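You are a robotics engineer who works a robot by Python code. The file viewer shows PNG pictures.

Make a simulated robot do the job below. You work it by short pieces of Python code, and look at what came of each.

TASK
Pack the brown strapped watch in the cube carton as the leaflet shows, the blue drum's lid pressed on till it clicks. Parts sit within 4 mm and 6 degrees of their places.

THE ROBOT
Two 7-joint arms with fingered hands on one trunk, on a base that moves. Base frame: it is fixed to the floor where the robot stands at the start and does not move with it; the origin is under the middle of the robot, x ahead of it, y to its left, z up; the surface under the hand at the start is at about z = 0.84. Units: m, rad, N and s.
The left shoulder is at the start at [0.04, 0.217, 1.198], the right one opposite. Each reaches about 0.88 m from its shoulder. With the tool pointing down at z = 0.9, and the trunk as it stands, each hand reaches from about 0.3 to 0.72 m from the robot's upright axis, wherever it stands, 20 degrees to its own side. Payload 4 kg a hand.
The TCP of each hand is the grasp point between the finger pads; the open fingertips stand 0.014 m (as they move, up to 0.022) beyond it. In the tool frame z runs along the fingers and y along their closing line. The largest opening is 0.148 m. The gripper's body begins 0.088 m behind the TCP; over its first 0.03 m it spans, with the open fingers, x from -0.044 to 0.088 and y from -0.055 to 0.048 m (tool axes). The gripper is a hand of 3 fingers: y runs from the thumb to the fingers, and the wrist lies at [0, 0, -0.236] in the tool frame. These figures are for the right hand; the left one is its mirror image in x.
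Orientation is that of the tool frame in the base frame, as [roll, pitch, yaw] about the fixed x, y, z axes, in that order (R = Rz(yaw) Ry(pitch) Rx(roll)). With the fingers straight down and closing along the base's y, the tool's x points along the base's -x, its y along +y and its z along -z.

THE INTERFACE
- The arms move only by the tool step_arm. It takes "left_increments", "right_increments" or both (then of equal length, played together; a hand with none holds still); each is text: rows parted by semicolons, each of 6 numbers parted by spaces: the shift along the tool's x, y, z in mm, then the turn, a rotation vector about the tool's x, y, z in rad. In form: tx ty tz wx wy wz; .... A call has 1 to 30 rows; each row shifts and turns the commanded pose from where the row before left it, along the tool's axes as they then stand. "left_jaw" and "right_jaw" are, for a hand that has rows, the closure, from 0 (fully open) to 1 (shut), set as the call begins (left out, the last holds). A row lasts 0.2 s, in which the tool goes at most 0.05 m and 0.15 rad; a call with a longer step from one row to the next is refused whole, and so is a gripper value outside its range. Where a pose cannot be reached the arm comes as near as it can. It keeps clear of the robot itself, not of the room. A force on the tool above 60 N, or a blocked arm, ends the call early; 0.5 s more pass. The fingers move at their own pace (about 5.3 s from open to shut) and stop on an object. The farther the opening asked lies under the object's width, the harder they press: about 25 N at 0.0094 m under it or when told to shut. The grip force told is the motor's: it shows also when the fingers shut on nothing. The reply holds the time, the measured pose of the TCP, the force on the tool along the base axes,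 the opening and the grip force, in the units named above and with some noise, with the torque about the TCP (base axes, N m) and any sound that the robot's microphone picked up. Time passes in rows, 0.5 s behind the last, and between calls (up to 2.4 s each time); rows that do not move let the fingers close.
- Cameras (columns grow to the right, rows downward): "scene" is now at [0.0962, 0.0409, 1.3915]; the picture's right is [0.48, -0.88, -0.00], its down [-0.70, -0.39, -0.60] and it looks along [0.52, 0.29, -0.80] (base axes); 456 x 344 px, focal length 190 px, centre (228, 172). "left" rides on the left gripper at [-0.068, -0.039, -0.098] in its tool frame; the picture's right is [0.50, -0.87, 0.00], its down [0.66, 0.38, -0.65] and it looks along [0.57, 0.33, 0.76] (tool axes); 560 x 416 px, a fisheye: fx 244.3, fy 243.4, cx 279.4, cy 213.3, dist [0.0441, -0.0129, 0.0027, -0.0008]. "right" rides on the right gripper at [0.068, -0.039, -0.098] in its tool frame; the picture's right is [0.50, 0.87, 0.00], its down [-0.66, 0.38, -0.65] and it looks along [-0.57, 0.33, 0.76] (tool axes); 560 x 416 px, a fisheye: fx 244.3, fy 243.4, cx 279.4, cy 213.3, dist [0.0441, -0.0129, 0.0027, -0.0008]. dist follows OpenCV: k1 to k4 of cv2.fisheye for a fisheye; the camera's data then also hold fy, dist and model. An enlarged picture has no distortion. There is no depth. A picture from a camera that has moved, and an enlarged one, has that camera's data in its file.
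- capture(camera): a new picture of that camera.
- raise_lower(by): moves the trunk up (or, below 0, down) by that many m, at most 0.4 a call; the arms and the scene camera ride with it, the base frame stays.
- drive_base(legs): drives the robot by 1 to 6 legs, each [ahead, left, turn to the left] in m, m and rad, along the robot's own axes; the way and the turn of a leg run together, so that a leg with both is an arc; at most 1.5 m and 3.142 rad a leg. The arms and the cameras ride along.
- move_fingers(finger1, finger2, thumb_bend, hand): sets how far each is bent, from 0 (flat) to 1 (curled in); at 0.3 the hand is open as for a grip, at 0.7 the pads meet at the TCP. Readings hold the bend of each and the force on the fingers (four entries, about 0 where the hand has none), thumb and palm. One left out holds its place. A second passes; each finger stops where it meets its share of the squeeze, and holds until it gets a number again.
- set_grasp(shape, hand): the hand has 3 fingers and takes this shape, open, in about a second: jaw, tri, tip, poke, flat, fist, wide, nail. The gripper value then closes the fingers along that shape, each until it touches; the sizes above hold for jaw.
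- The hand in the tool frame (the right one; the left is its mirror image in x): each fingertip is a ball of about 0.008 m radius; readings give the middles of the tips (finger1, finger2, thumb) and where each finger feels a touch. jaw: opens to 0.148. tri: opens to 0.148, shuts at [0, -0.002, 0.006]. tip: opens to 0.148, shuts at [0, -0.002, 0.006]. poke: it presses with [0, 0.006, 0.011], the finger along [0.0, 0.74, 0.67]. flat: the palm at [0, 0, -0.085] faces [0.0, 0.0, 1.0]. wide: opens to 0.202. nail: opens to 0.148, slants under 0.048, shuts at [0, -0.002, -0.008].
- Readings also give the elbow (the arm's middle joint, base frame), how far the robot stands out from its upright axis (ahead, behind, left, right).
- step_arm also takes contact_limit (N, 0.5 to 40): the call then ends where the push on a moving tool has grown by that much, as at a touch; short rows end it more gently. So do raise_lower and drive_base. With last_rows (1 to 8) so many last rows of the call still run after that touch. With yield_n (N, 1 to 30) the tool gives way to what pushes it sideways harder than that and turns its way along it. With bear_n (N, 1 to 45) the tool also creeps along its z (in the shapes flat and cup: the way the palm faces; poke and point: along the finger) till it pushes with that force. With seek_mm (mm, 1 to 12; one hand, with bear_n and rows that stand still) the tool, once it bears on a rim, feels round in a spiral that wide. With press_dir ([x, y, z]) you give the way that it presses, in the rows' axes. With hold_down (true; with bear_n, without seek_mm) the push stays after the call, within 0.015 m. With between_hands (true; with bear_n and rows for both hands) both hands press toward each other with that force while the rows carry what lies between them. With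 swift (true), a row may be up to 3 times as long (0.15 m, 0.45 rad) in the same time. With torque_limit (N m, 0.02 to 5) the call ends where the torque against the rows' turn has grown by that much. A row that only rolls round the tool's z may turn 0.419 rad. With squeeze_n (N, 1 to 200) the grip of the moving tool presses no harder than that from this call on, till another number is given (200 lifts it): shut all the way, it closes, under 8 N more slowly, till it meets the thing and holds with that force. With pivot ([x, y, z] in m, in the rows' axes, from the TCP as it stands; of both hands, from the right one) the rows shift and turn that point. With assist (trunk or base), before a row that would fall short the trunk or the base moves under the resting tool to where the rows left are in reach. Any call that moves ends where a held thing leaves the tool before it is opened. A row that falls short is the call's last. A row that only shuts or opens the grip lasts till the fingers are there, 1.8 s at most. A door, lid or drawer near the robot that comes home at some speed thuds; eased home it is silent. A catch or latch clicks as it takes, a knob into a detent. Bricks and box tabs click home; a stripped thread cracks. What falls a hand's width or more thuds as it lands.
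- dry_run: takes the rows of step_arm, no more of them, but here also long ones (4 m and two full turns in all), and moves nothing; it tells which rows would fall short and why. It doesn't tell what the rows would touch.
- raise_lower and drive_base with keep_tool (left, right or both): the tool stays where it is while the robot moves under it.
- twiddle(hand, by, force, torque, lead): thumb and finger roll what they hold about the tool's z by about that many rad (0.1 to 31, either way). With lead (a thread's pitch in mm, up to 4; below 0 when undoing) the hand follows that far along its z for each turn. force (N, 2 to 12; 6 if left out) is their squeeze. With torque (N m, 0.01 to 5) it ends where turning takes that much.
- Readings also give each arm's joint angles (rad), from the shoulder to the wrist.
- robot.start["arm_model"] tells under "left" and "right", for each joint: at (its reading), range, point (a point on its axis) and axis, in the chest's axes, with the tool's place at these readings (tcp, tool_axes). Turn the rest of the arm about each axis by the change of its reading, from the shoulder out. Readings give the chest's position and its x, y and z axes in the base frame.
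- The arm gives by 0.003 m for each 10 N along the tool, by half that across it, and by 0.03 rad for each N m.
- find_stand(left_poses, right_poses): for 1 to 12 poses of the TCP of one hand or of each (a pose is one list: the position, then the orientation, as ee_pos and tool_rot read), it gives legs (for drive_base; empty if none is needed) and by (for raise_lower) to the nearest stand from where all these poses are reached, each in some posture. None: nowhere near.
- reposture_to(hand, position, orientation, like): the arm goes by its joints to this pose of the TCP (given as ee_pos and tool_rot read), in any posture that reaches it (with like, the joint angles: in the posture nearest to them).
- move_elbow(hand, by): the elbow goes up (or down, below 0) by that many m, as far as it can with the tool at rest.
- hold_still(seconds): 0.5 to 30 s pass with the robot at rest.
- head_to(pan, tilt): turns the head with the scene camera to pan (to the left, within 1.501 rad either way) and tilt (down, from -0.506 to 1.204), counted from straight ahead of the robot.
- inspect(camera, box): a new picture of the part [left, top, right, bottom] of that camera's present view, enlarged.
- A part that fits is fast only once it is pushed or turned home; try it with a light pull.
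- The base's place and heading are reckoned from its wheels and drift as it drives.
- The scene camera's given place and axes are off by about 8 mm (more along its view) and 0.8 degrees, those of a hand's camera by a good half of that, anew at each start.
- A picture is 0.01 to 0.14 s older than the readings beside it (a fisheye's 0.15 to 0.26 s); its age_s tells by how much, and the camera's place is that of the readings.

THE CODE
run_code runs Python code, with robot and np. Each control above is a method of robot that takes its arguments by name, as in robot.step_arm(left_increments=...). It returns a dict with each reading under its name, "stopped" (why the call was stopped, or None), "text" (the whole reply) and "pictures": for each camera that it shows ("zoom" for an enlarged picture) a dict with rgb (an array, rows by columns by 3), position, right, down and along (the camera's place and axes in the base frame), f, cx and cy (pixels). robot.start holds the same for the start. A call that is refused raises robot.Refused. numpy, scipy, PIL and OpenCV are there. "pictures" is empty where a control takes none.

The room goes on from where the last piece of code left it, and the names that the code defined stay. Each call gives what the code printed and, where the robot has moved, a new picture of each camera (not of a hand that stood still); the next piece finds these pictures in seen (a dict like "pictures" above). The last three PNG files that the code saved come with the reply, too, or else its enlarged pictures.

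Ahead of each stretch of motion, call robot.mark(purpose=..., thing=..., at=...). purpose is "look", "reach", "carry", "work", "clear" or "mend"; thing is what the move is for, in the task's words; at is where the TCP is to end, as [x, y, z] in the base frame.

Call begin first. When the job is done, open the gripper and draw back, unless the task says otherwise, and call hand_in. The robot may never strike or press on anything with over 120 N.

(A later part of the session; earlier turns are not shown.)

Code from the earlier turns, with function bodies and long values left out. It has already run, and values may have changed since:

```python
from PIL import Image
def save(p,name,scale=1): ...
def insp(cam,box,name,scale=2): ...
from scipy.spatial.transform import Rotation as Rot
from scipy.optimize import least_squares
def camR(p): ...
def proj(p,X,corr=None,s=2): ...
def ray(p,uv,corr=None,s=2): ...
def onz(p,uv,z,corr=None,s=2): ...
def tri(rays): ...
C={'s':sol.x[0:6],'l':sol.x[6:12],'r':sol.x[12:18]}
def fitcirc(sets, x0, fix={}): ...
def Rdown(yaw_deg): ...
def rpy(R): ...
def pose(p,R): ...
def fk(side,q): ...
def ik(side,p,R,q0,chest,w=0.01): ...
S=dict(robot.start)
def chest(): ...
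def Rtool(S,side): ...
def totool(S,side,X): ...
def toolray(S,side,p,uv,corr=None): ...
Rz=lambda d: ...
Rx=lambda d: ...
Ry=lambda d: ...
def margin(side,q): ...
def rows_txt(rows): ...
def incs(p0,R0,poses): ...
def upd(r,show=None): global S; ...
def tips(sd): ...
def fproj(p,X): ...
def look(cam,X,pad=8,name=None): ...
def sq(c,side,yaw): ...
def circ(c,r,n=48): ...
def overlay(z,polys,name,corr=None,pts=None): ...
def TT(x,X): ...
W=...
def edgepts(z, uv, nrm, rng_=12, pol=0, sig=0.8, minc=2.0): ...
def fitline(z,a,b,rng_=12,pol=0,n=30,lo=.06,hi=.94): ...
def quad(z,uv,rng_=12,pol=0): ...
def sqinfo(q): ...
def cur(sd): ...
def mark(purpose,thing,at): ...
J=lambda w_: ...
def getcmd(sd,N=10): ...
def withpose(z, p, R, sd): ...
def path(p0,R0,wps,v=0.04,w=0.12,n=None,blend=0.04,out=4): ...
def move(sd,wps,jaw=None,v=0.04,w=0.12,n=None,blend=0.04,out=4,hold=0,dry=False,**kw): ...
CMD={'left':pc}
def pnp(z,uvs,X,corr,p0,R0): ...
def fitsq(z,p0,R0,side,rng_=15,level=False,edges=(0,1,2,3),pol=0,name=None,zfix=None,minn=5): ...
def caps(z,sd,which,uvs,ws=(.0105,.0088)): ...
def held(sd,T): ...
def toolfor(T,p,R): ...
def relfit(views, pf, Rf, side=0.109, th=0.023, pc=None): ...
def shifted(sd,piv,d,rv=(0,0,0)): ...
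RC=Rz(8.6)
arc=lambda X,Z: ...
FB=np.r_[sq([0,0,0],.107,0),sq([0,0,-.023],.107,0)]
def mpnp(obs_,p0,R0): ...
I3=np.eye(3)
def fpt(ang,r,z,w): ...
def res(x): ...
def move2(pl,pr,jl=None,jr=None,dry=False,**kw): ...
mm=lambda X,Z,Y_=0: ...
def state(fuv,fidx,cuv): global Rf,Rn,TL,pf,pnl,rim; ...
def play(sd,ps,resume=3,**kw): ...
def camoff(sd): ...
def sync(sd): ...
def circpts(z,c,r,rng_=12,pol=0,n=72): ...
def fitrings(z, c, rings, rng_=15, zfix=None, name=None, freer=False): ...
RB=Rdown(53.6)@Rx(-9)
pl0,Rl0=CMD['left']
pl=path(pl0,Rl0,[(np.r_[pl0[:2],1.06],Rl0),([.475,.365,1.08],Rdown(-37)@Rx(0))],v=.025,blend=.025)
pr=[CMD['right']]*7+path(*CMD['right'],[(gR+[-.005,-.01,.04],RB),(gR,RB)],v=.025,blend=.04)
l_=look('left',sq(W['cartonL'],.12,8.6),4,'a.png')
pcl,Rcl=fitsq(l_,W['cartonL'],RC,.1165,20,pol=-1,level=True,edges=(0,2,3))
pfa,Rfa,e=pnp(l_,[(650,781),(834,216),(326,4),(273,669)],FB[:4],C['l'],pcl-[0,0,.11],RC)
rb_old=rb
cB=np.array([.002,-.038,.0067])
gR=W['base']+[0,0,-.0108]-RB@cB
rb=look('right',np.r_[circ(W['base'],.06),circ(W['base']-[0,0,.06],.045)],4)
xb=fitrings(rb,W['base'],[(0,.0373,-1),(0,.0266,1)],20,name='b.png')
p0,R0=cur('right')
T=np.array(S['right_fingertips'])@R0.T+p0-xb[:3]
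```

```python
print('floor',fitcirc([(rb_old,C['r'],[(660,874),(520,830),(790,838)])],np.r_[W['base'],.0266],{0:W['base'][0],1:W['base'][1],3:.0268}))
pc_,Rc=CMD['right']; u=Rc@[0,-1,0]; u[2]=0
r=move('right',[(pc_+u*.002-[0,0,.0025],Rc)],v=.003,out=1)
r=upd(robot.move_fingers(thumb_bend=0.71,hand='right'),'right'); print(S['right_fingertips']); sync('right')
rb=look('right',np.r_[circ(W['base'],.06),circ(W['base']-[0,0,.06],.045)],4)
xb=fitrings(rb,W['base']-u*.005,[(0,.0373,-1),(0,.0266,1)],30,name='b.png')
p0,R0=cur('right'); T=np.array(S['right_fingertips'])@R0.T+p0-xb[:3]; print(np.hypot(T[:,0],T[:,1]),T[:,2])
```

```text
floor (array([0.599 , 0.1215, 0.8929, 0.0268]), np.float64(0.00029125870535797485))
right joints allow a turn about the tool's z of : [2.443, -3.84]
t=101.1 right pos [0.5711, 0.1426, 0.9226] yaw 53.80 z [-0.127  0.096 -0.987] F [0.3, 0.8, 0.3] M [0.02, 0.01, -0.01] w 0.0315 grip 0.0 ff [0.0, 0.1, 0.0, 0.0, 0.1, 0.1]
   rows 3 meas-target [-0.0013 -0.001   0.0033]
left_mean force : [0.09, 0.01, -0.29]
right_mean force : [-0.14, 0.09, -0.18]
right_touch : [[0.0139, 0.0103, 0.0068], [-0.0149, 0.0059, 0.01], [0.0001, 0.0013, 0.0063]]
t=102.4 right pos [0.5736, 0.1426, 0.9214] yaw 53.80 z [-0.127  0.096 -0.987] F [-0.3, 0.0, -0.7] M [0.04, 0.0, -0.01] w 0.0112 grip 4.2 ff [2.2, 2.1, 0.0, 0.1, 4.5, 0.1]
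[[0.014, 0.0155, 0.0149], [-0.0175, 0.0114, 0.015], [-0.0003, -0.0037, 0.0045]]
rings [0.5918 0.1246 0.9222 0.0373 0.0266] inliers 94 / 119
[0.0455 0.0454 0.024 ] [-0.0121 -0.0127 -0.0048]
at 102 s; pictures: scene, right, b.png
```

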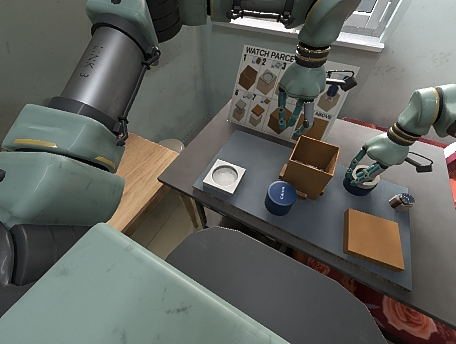

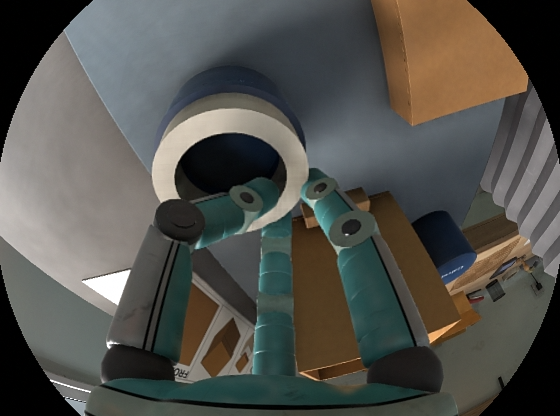

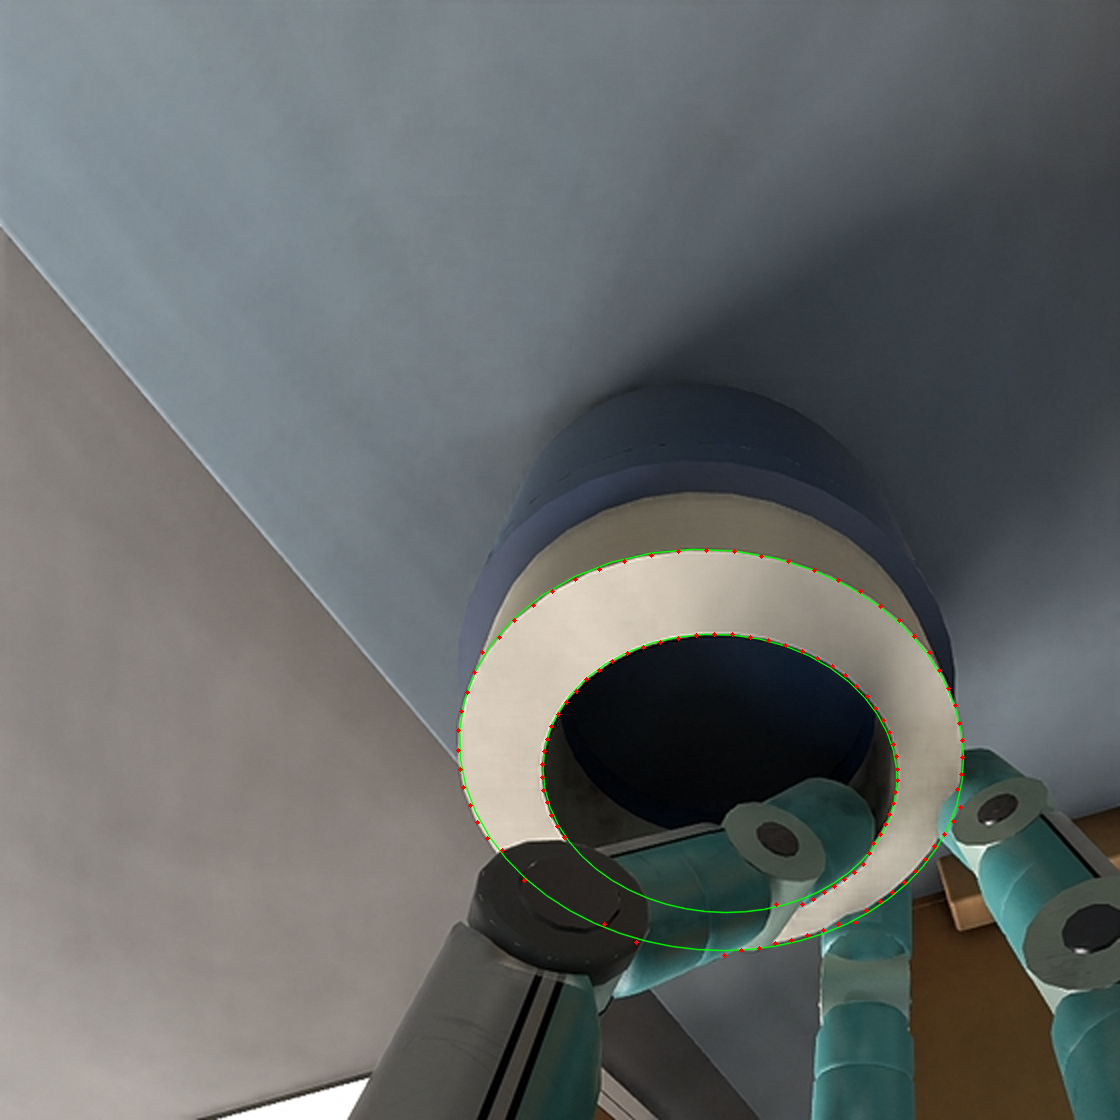

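```python
def fitrings3(z,c,R0,rings,rng_=15,name=None):
    corr=C[z['cam']]; x=np.r_[c,0,0]
    Rof=lambda x: Rot.from_rotvec([x[3],x[4],0]).as_matrix()@R0
    def pts(x,dz,r): return circ([0,0,dz],r,72)@Rof(x).T+x[:3]
    for rr in (rng_,max(5,rng_/2),5):
        E=[]
        for dz,r,pol in rings:
            uv=proj(z,pts(x,dz,r),corr); t=np.roll(uv,-1,0)-np.roll(uv,1,0); t/=np.linalg.norm(t,axis=1)[:,None]
            e=edgepts(z,uv,np.stack([-t[:,1],t[:,0]],1),rr,pol,minc=4)[0]; E.append((e,np.array([ray(z,u,corr)[1] for u in e]).reshape(-1,3)))
        cc=ray(z,(0,0),corr)[0]
        def f(x):
            R=Rof(x); o=[]; c0=(cc-x[:3])@R
            for (dz,r,_),(e,D) in zip(rings,E):
                d=D@R; X=c0+d*((dz-c0[2])/d[:,2])[:,None]; o.append(np.hypot(X[:,0],X[:,1])-r)
            return np.concatenate(o)*1000
        x=least_squares(f,x,loss='cauchy',f_scale=.3 if rr==5 else 1.).x
    v=f(x); print('rings3',x[:3],'axis',Rof(x)[:,2],'tilt %.1f'%np.degrees(np.arccos(Rof(x)[2,2])),'inl',(np.abs(v)<.4).sum(),'/',len(v))
    if name: overlay(z,[pts(x,dz,r) for dz,r,_ in rings],name,corr,np.concatenate([e for e,_ in E]))
    return x[:3],Rof(x)
COL=[(0,.0373,-1),(0,.0267,1)]
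pb,Rb=fitrings3(rb,xb[:3],I3,COL); BT=(totool(S,'right',pb),Rtool(S,'right').T@Rb)
pc_,Rc=CMD['right']
mark('carry','blue drum',[.485,.295,.936])
r=move('right',[(pc_+[0,0,.025],Rc)],v=.01,out=1); print(S['right_fingertips']); sync('right')
rb=insp('right',[140,55,340,255],'b.png'); rb['cam']='r'
pb,Rb=fitrings3(rb,*held('right',BT),COL,25,name='b.png'); print(BT[0],totool(S,'right',pb))
s_=look('scene',np.r_[circ(pb,.06),circ(pb-[0,0,.07],.05)],4,'a.png')
```

```text
rings3 [0.5917 0.1246 0.9221] axis [-0.0309  0.0183  0.9994] tilt 2.1 inl 96 / 111
right_touch : [[0.0141, 0.0098, 0.0056], [-0.015, 0.0062, 0.0087], [-0.0012, 0.0021, 0.0044]]
right joints allow a turn about the tool's z of : [2.443, -3.84]
t=103.9 right pos [0.5728, 0.1435, 0.9457] yaw 53.80 z [-0.127  0.096 -0.987] F [-0.1, -0.2, -0.5] M [0.06, -0.01, 0.0] w 0.0119 grip 3.2 ff [1.6, 1.9, 0.0, 0.0, 3.4, 0.0]
   rows 5 meas-target [ 0.0004 -0.0001  0.0014]
[[0.014, 0.0155, 0.0149], [-0.0171, 0.0114, 0.0148], [-0.0009, -0.0039, 0.0018]]
rings3 [0.5916 0.1259 0.9495] axis [-0.121   0.0678  0.9903] tilt 8.0 inl 99 / 113
[ 0.0034 -0.0263 -0.0039] [ 0.0027 -0.0237 -0.0076]
at 104 s; pictures: scene, right, b.png, a.png
```

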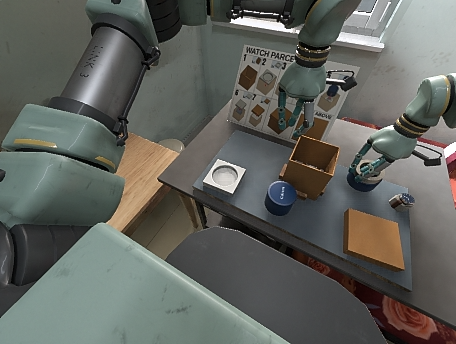

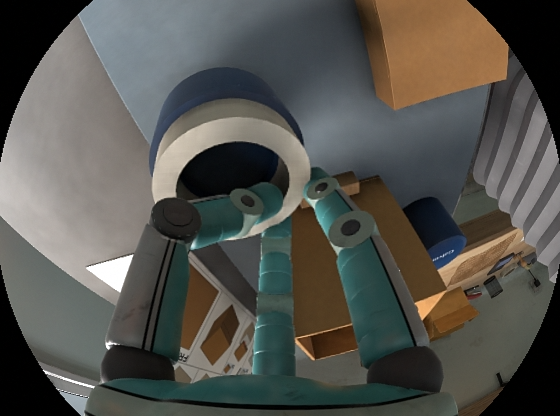

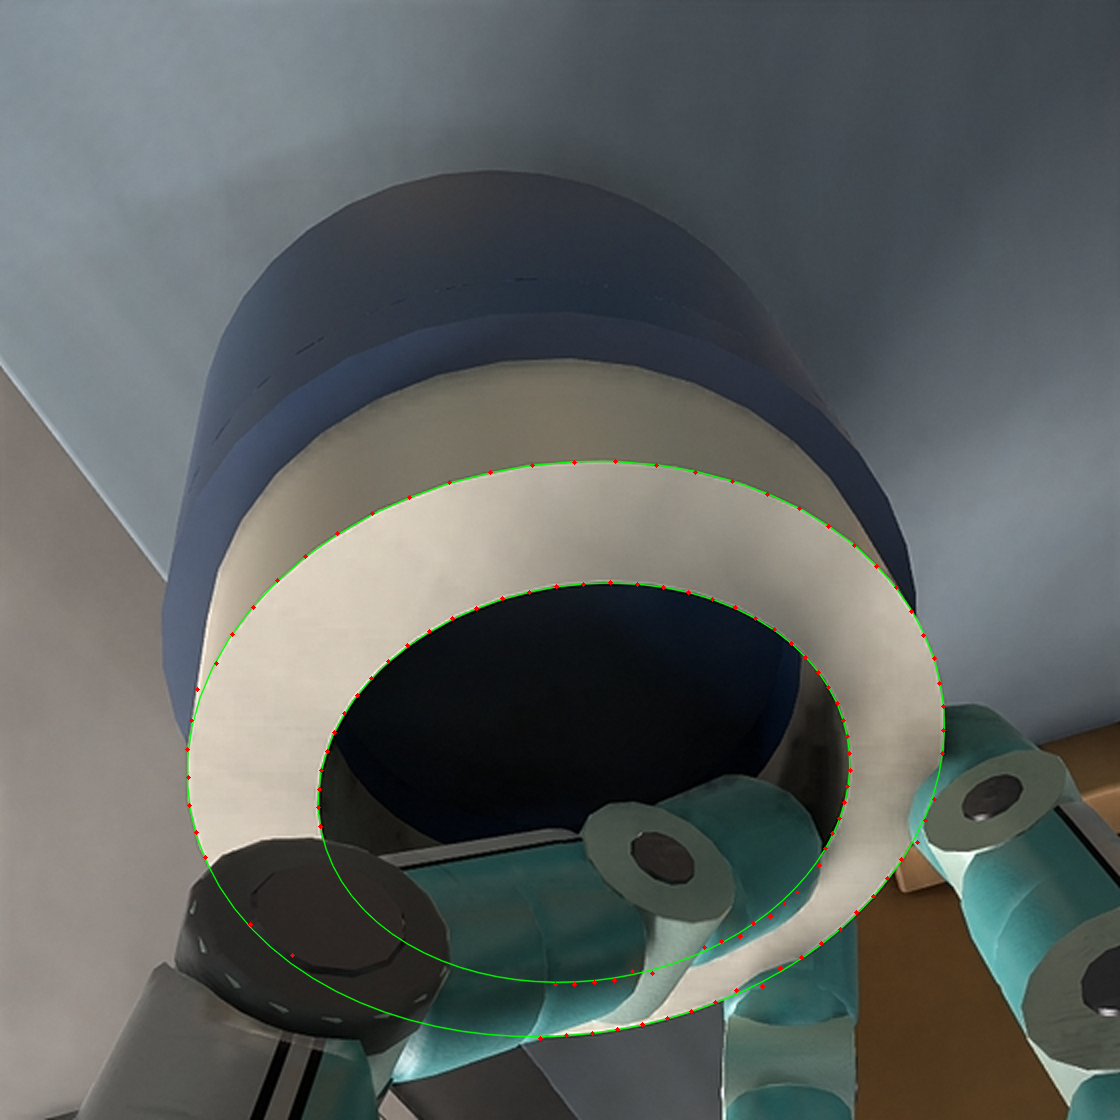

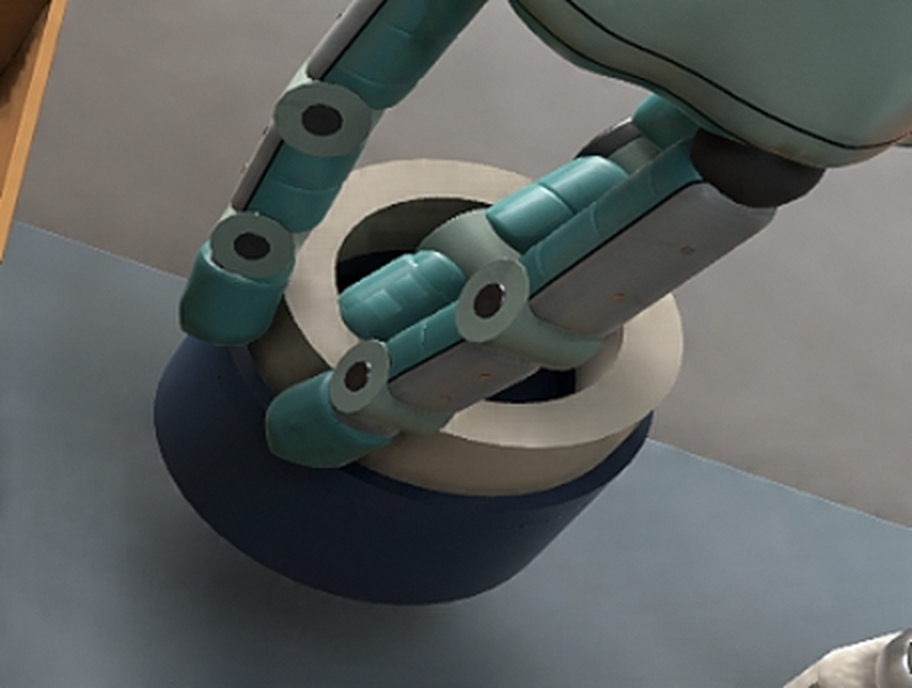

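```python
BT=(totool(S,'right',pb),Rtool(S,'right').T@Rb)
W['cartonR']=np.array([.5095,.2755,.9925])
g1=toolfor(BT,np.r_[pb[:2]+[-.005,.01],1.09],I3); g2=toolfor(BT,W['cartonR']+[0,0,.08],I3)
pr=[CMD['right']]*0+path(*CMD['right'],[g1,g2],v=.025,blend=.05)
pl=path(*CMD['left'],[([.37,.46,1.06],Rdown(-20))],v=.03)
mark('carry','blue drum',g2[0]-[0,0,.14])
r=move2(pl,pr); print(S['right_fingertips']); sync('right')
rb=insp('right',[140,55,340,255],'b.png'); rb['cam']='r'
pb,Rb=fitrings3(rb,*held('right',BT),COL,25); print(BT[0],totool(S,'right',pb))
r_=look('right',sq(W['cartonR'],.125,8.6),5)
pcr,Rcr=fitsq(r_,W['cartonR'],RC,.1165,25,pol=-1,name='b.png'); fitsq(r_,W['cartonR'],RC,.1165,25,pol=-1,level=True)
s_=look('scene',np.r_[circ(pb,.05),sq(W['carton'],.12,8.6)],4,'a.png')
```

```text
right_touch : [[0.013, 0.0083, 0.0115], [-0.0131, 0.0037, 0.0139], [-0.0008, -0.0013, 0.0067]]
left joints allow a turn about the tool's z of : [1.571, -5.061]
right joints allow a turn about the tool's z of : [1.92, -4.014]
t=108.3 left pos [0.3704, 0.4588, 1.0603] yaw -20.14 z [ 0.002  0.002 -1.   ] F [0.6, 0.3, 0.7] M [-0.01, 0.0, 0.02] w 0.0373 grip 0.0 ff [0.0, 0.0, 0.1, 0.0, 0.1, 0.1]
t=108.3 right pos [0.4901, 0.29, 1.0747] yaw 53.62 z [-0.237  0.167 -0.957] F [0.5, -0.5, -0.2] M [0.0, 0.02, 0.01] w 0.0118 grip 2.1 ff [1.0, 1.2, 0.0, 0.1, 2.0, 0.1]
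   rows 16 [ 0.0004 -0.0012  0.0003] [-0.0008 -0.0023  0.0026]
[[0.0147, 0.0143, 0.015], [-0.0168, 0.01, 0.0143], [-0.0002, -0.0068, 0.0062]]
rings3 [0.5102 0.271  1.0693] axis [ 0.0024 -0.2203  0.9754] tilt 12.7 inl 84 / 96
[ 0.0027 -0.0237 -0.0076] [ 0.0034 -0.0272 -0.0025]
sq [0.5103 0.2756 0.9937] rpy [-0.02 -0.68  8.44] rms 0.36 [(0, 35), (1, 40), (2, 27)]
sq [0.5105 0.2756 0.9939] rpy [0.   0.   8.51] rms 0.41 [(0, 33), (1, 40), (2, 27)]
at 108 s; pictures: scene, right, left, b.png, a.png
```

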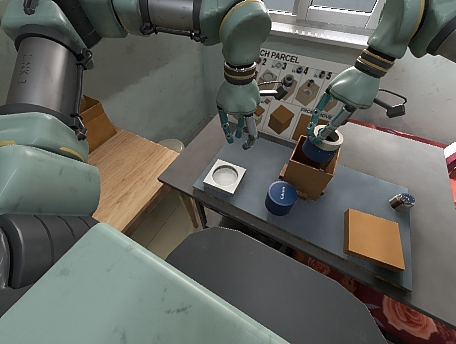

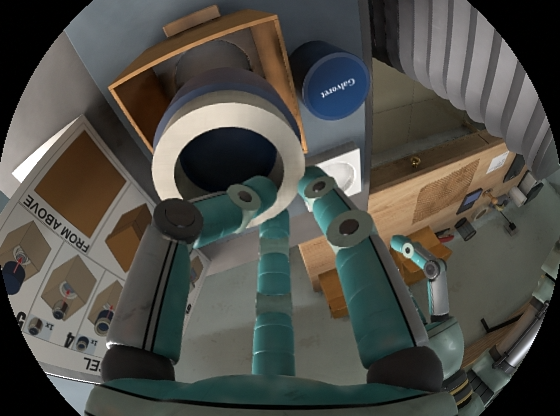

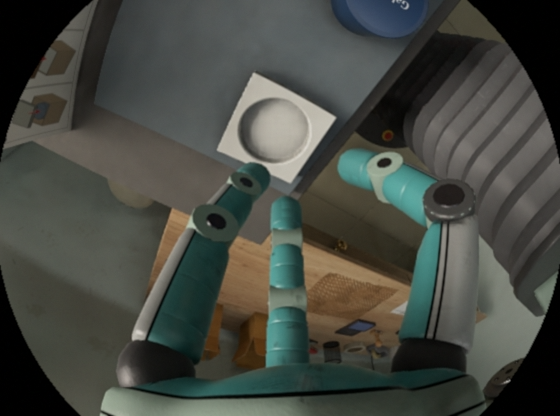

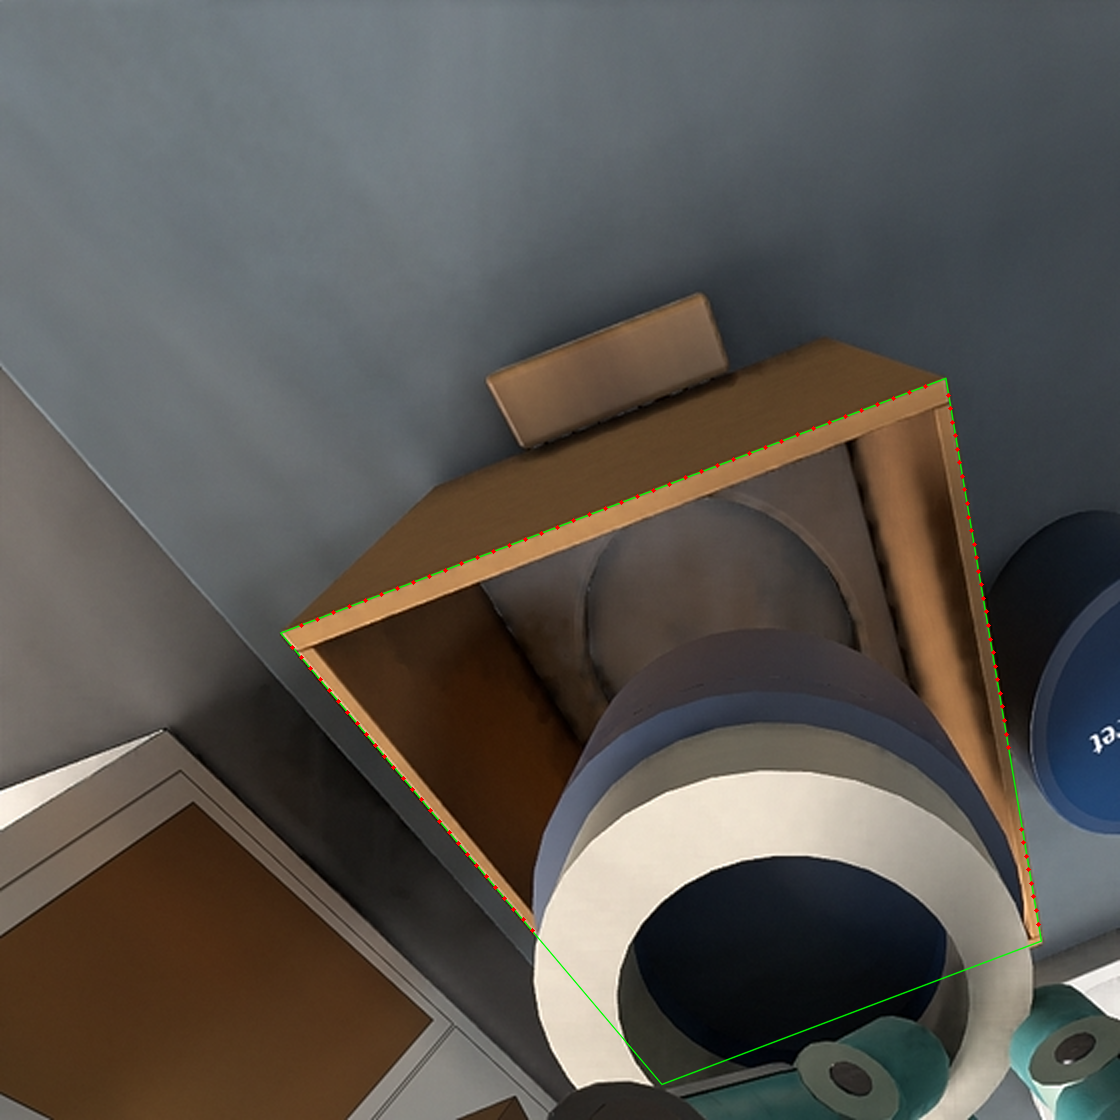

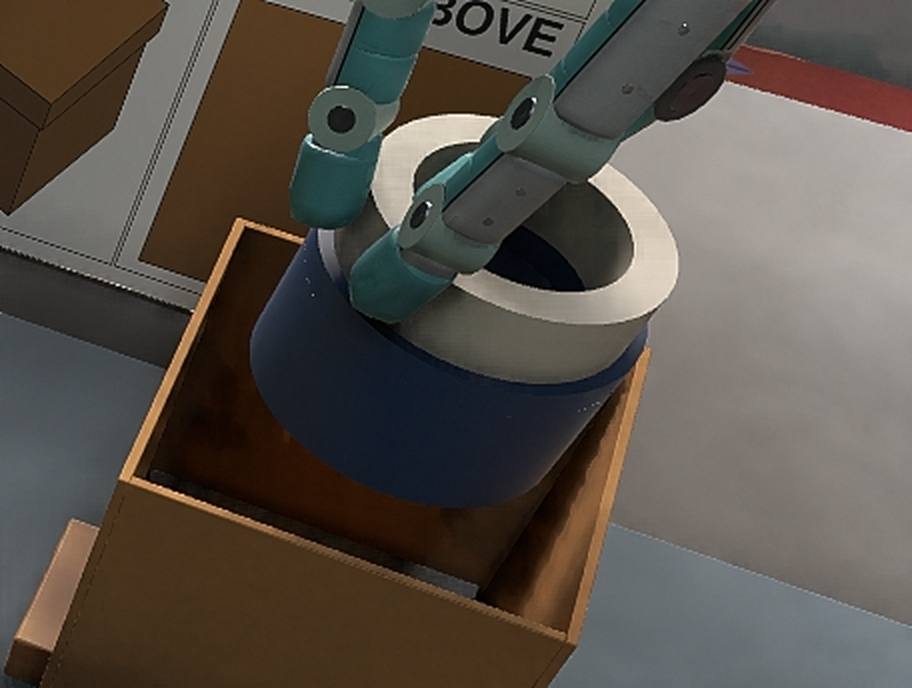

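```python
W['cartonR']=np.array([.5105,.2756,.9935])
BT=(totool(S,'right',pb),Rtool(S,'right').T@Rb)
r=upd(robot.move_fingers(thumb_bend=0.735,hand='right'),'right'); print(S['right_fingertips']); sync('right')
rb=insp('right',[140,55,340,255],'b.png'); rb['cam']='r'
pb,Rb=fitrings3(rb,*held('right',BT),COL,25,name='b.png'); print(BT[0],totool(S,'right',pb))
s_=look('scene',np.r_[circ(pb,.05),sq(W['carton'],.12,8.6)],4,'a.png')
```

```text
left_mean force : [0.31, -0.04, 0.02]
right_mean force : [-0.1, -0.2, -0.4]
right_touch : [[0.0135, 0.0095, 0.0157], [-0.0146, 0.0086, 0.0156], [-0.0043, 0.0017, 0.0099]]
t=109.3 right pos [0.49, 0.2902, 1.0743] yaw 53.62 z [-0.237  0.167 -0.957] F [0.6, -0.1, 0.2] M [-0.02, 0.04, -0.02] w 0.0113 grip 6.3 ff [2.2, 3.3, 0.0, 0.0, 6.5, 0.0]
[[0.0152, 0.0163, 0.0146], [-0.019, 0.014, 0.0152], [0.0002, -0.0015, 0.0025]]
rings3 [0.509  0.2718 1.0651] axis [-0.0201 -0.3921  0.9197] tilt 23.1 inl 38 / 45
[ 0.0034 -0.0272 -0.0025] [ 0.0036 -0.027   0.0014]
at 109 s; pictures: scene, b.png, a.png
```

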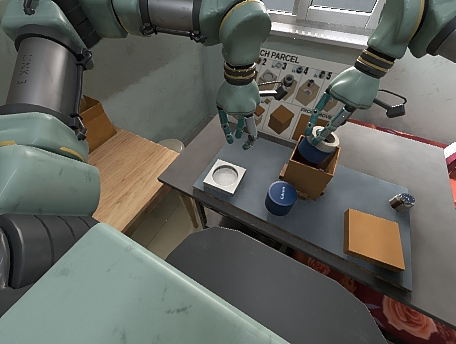

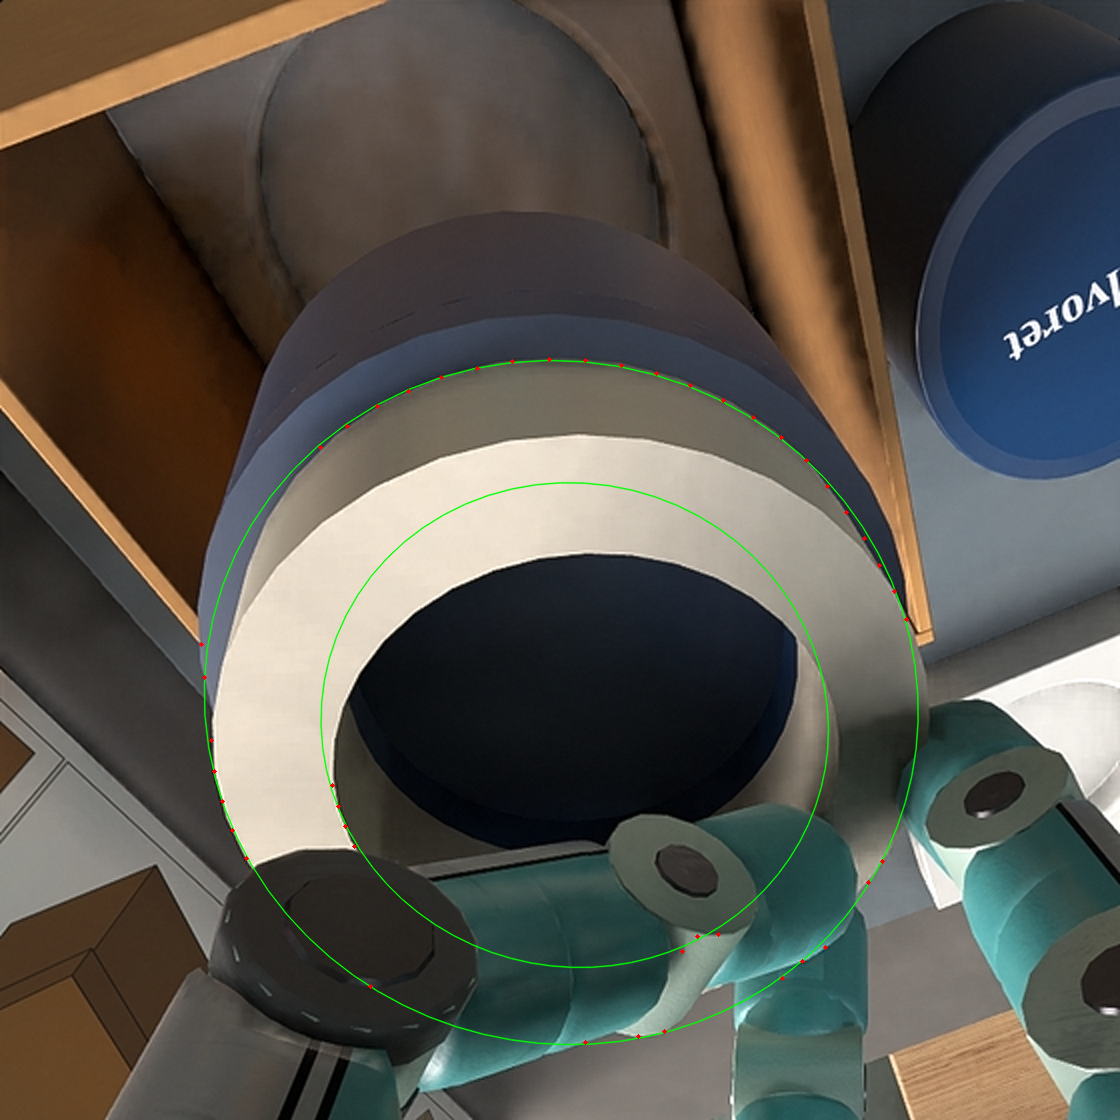

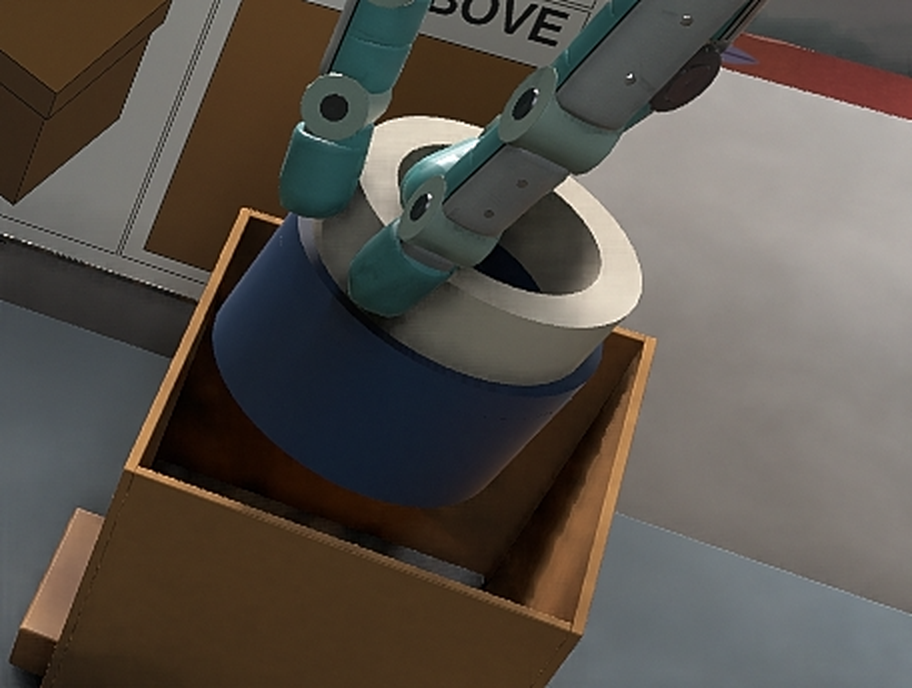

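```python
print(sync('right'))
rb=insp('right',[120,35,360,275],'rb.png'); rb['cam']='r'
pc=np.array([.5,.27,1.04])
sb=look('scene',[pc+[.07,.07,.07],pc-[.07,.07,.09],pc+[.07,-.07,0],pc+[-.07,.07,0]],4,'sb.png')
lb=look('left',[pc+[.07,.07,.07],pc-[.07,.07,.09],pc+[.07,-.07,0],pc+[-.07,.07,0]],4,'lb.png')
```

```text
(array([0.4906, 0.2898, 1.0743]), array([[-0.5904, -0.7716, -0.2366],
       [-0.8071,  0.5662,  0.1673],
       [ 0.0049,  0.2898, -0.9571]]))
Traceback (most recent call last):
  File "code86", line 5, in <module>
    lb=look('left',[pc+[.07,.07,.07],pc-[.07,.07,.09],pc+[.07,-.07,0],pc+[-.07,.07,0]],4,'lb.png')
  File "code17", line 11, in look
    z=robot.inspect(camera=cam,box=[int(lo[0]),int(lo[1]),int(np.ceil(hi[0])),int(np.ceil(hi[1]))])['pictures']['zoom']; z['cam']=cam[0]
      ~~~~~~~~~~~~~^^^^^^^^^^^^^^^^^^^^^^^^^^^^^^^^^^^^^^^^^^^^^^^^^^^^^^^^^^^^^^^^^^^^^^^^^^^^^^^^
Refused: -60 is not a number from 0 to 416
at 109 s; pictures: rb.png, sb.png
```

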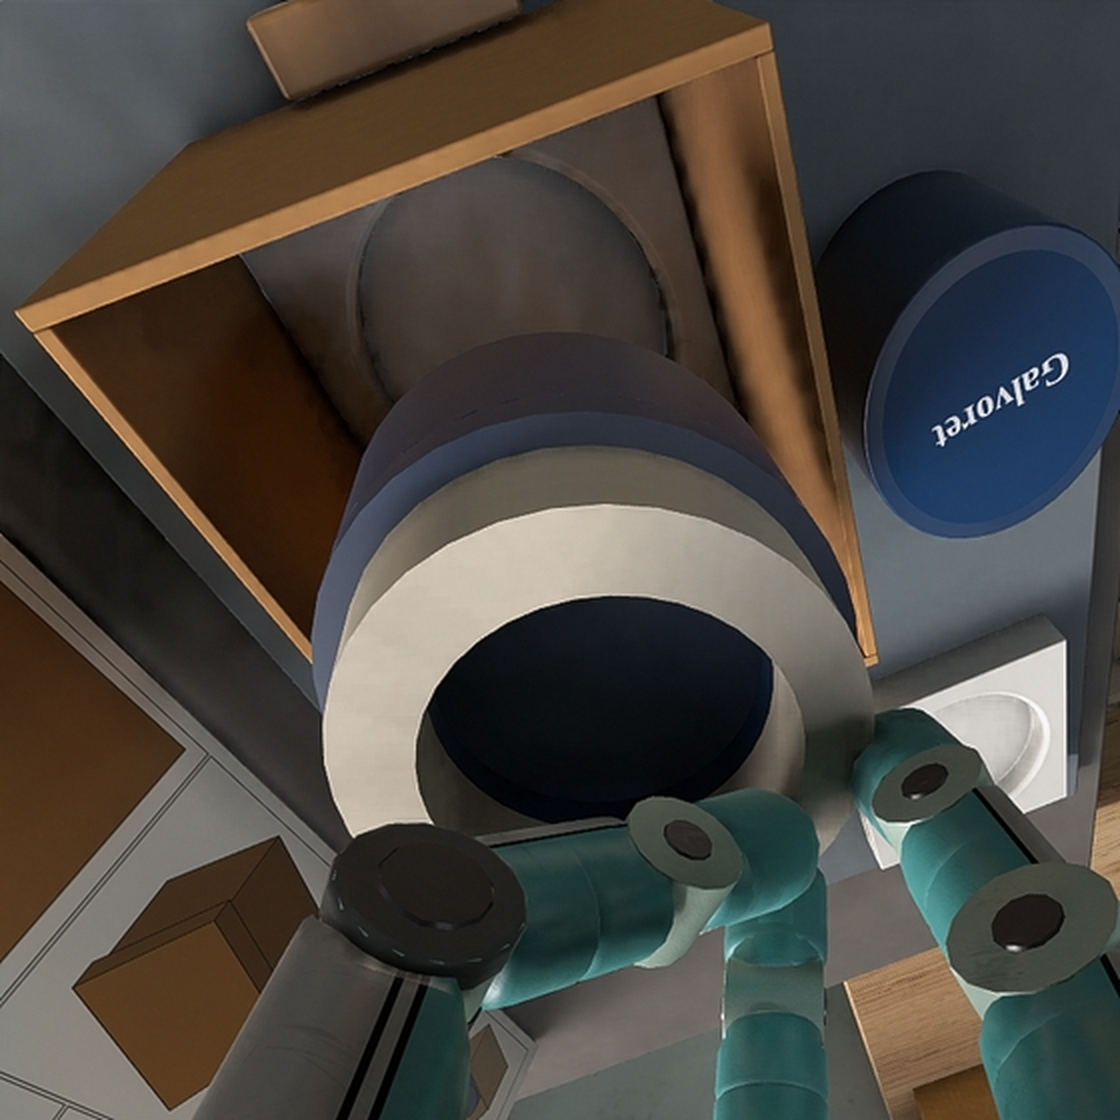

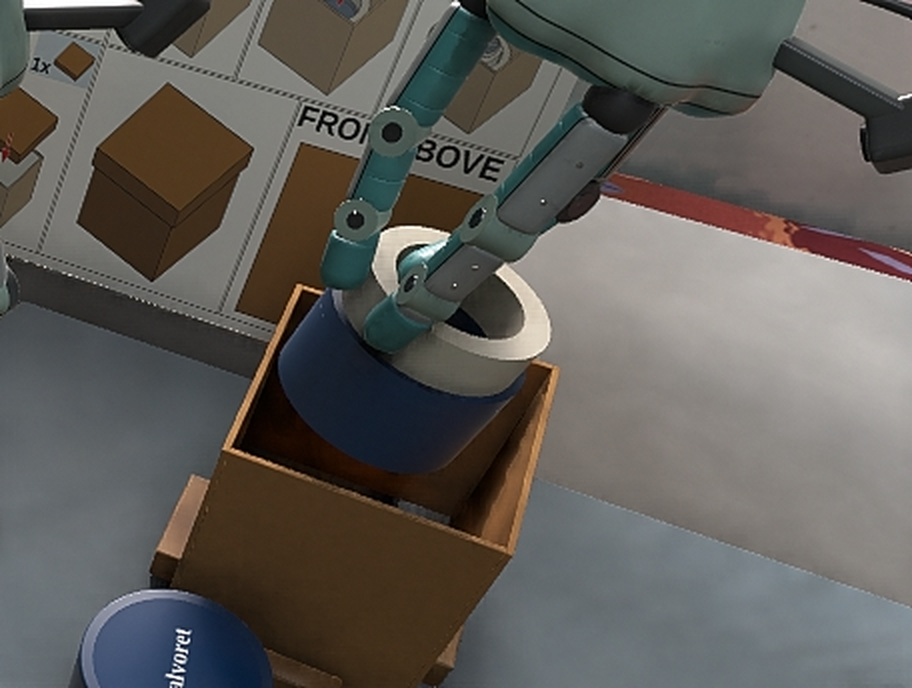

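```python
def ringinit(z,obs,c0):
    corr=C[z['cam']]; cc=ray(z,(0,0),corr)[0]
    def f(x):
        R=Rot.from_rotvec([x[3],x[4],0]).as_matrix(); c=(cc-x[:3])@R; o=[]
        for dz,r,uvs in obs:
            d=np.array([ray(z,u,corr)[1] for u in uvs])@R; X=c+d*((dz-c[2])/d[:,2])[:,None]; o.append(np.hypot(X[:,0],X[:,1])-r)
        return np.concatenate(o)*1000
    s=least_squares(f,np.r_[c0,0,0]); print(np.round(s.fun,1)); return s.x[:3],Rot.from_rotvec([s.x[3],s.x[4],0]).as_matrix()
c0,R0=ringinit(rb,[(0,.0373,[(600,505),(322,740),(872,720),(450,548),(780,562)]),(0,.0267,[(615,596),(416,760),(804,740),(480,645),(740,635)]),(-.02,.0373,[(580,446)]),(-.061,.0412,[(560,332)])],[.51,.275,1.07])
pb,Rb=fitrings3(rb,c0,R0,COL,10,'o1.png')
def drumpolys(p,R): return [circ([0,0,dz],r,72)@R.T+p for dz,r in [(0,.0373),(0,.0267),(-.02,.0412),(-.061,.0412)]]
overlay(rb,drumpolys(pb,Rb),'o1.png',C['r'])
ps_,Rs_=fitrings3(sb,pb+np.array(W['carton'][:3])-np.array(W['cartonR'][:3]),Rb,COL,10)
overlay(sb,drumpolys(ps_,Rs_),'o2.png',C['s'])
p,R=cur('right'); print('in tool',R.T@(pb-p),R.T@Rb[:,2])
print(S['right_fingertips'],S['right_finger forces'],S['right_touch'])
```

```text
[ 0.3  0.1 -0.1 -0.1 -0.4  0.3 -0.1  0.2 -0.2 -0.1  0.1  0. ]
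rings3 [0.5088 0.2752 1.0682] axis [ 0.0134 -0.0962  0.9953] tilt 5.6 inl 73 / 80
rings3 [0.4997 0.2716 1.0683] axis [ 0.0027 -0.0831  0.9965] tilt 4.8 inl 30 / 94
in tool [ 0.0009 -0.0241 -0.001 ] [ 0.0745  0.2236 -0.9718]
[[0.0152, 0.0163, 0.0146], [-0.019, 0.014, 0.0152], [0.0002, -0.0015, 0.0025]] [2.2, 3.3, 0.0, 0.0, 6.5, 0.0] [[0.0135, 0.0095, 0.0157], [-0.0146, 0.0086, 0.0156], [-0.0043, 0.0017, 0.0099]]
at 109 s; pictures: o1.png, o2.png
```

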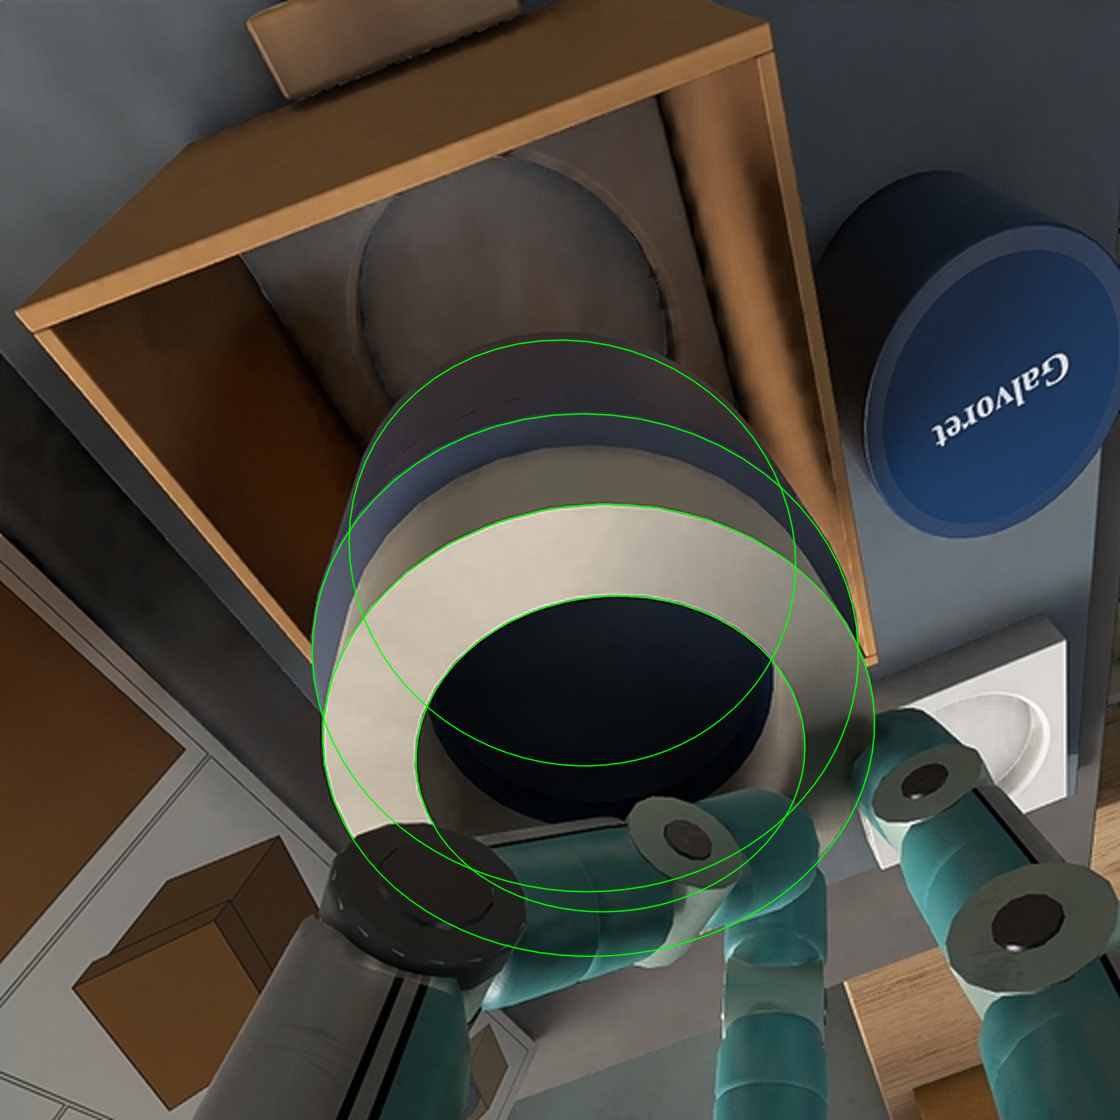

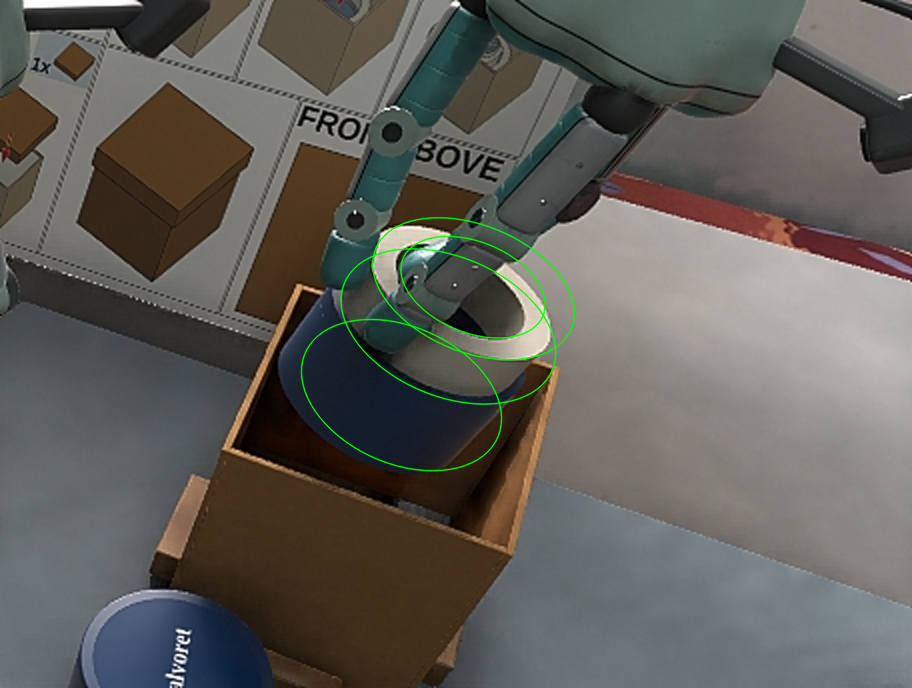

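```python
print(W['carton'],W['cartonR'])
overlay(sb,[sq(W['carton'],.1165,8.6),sq(W['carton'],.1107,8.6)]+drumpolys(pb+np.array(W['carton'][:3])-np.array(W['cartonR'][:3]),Rb),'o2.png',C['s'])
cR=np.array(W['cartonR'][:3])
overlay(rb,[sq(W['cartonR'],.1165,8.6),sq(W['cartonR'],.1107,8.6),circ(cR+[0,0,-.135+.003+.023],.0454),circ(cR+[0,0,-.135+.003+.010],.043)],'o1.png',C['r'])
```

```text
[0.5051 0.2729 0.991 ] [0.5105 0.2756 0.9935]
at 109 s; pictures: o2.png, o1.png
```

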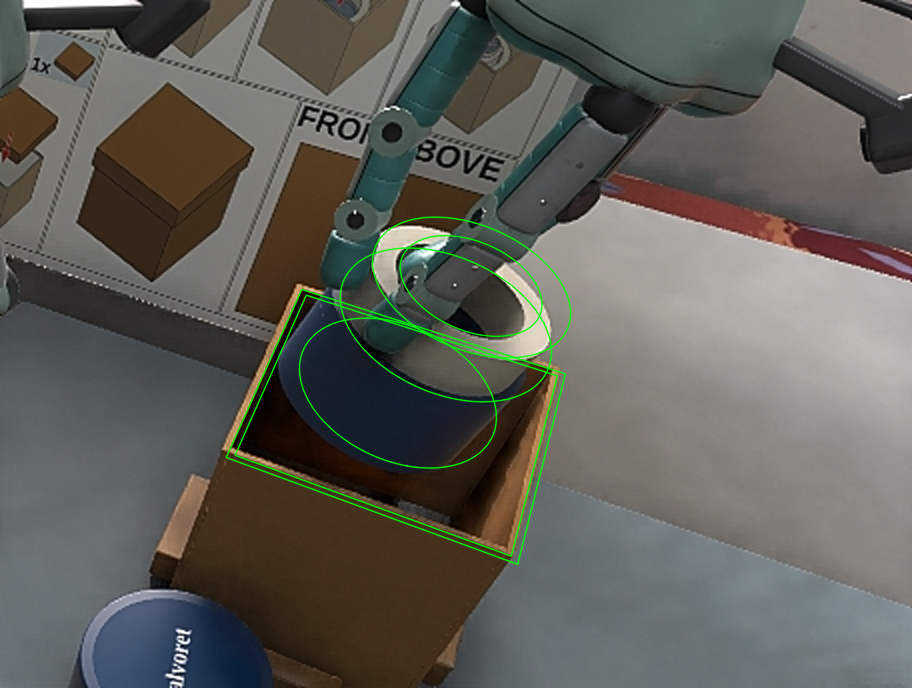

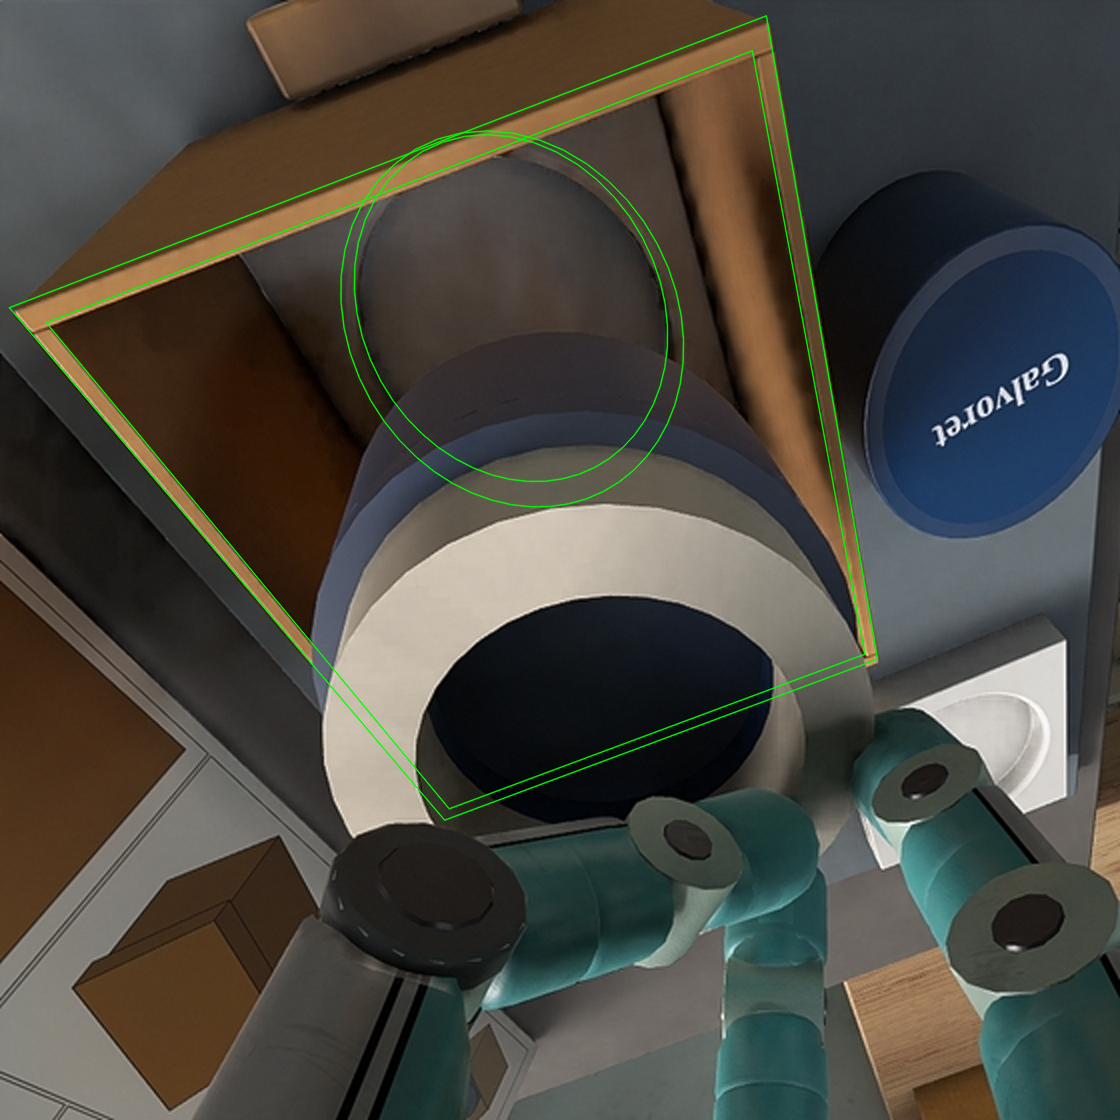

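```python
pc=np.array([.503,.275,1.03])
sb=look('scene',np.r_[sq(W['carton'],.1165,8.6),circ([.5,.275,1.068],.04)],4,'sb.png')
print(sb['rgb'].shape,sb['position'],sb['f'])
pcs,Rcs=fitsq(sb,np.array(W['carton'][:3]),RC,.1165,15,level=True,name='o2.png')
pcr,Rcr=fitsq(rb,cR,RC,.1165,12,level=True,name='o1.png',edges=(0,1,2))
```

```text
(344, 456, 3) [0.0562 0.2527 1.3938] 1054.5
sq [0.5174 0.2749 0.9817] rpy [0.   0.   8.67] rms 0.89 [(0, 35), (1, 40), (2, 11), (3, 40)]
sq [0.5103 0.2762 0.9939] rpy [0.   0.   8.52] rms 0.37 [(0, 35), (1, 40), (2, 29)]
at 109 s; pictures: sb.png, o2.png, o1.png
```

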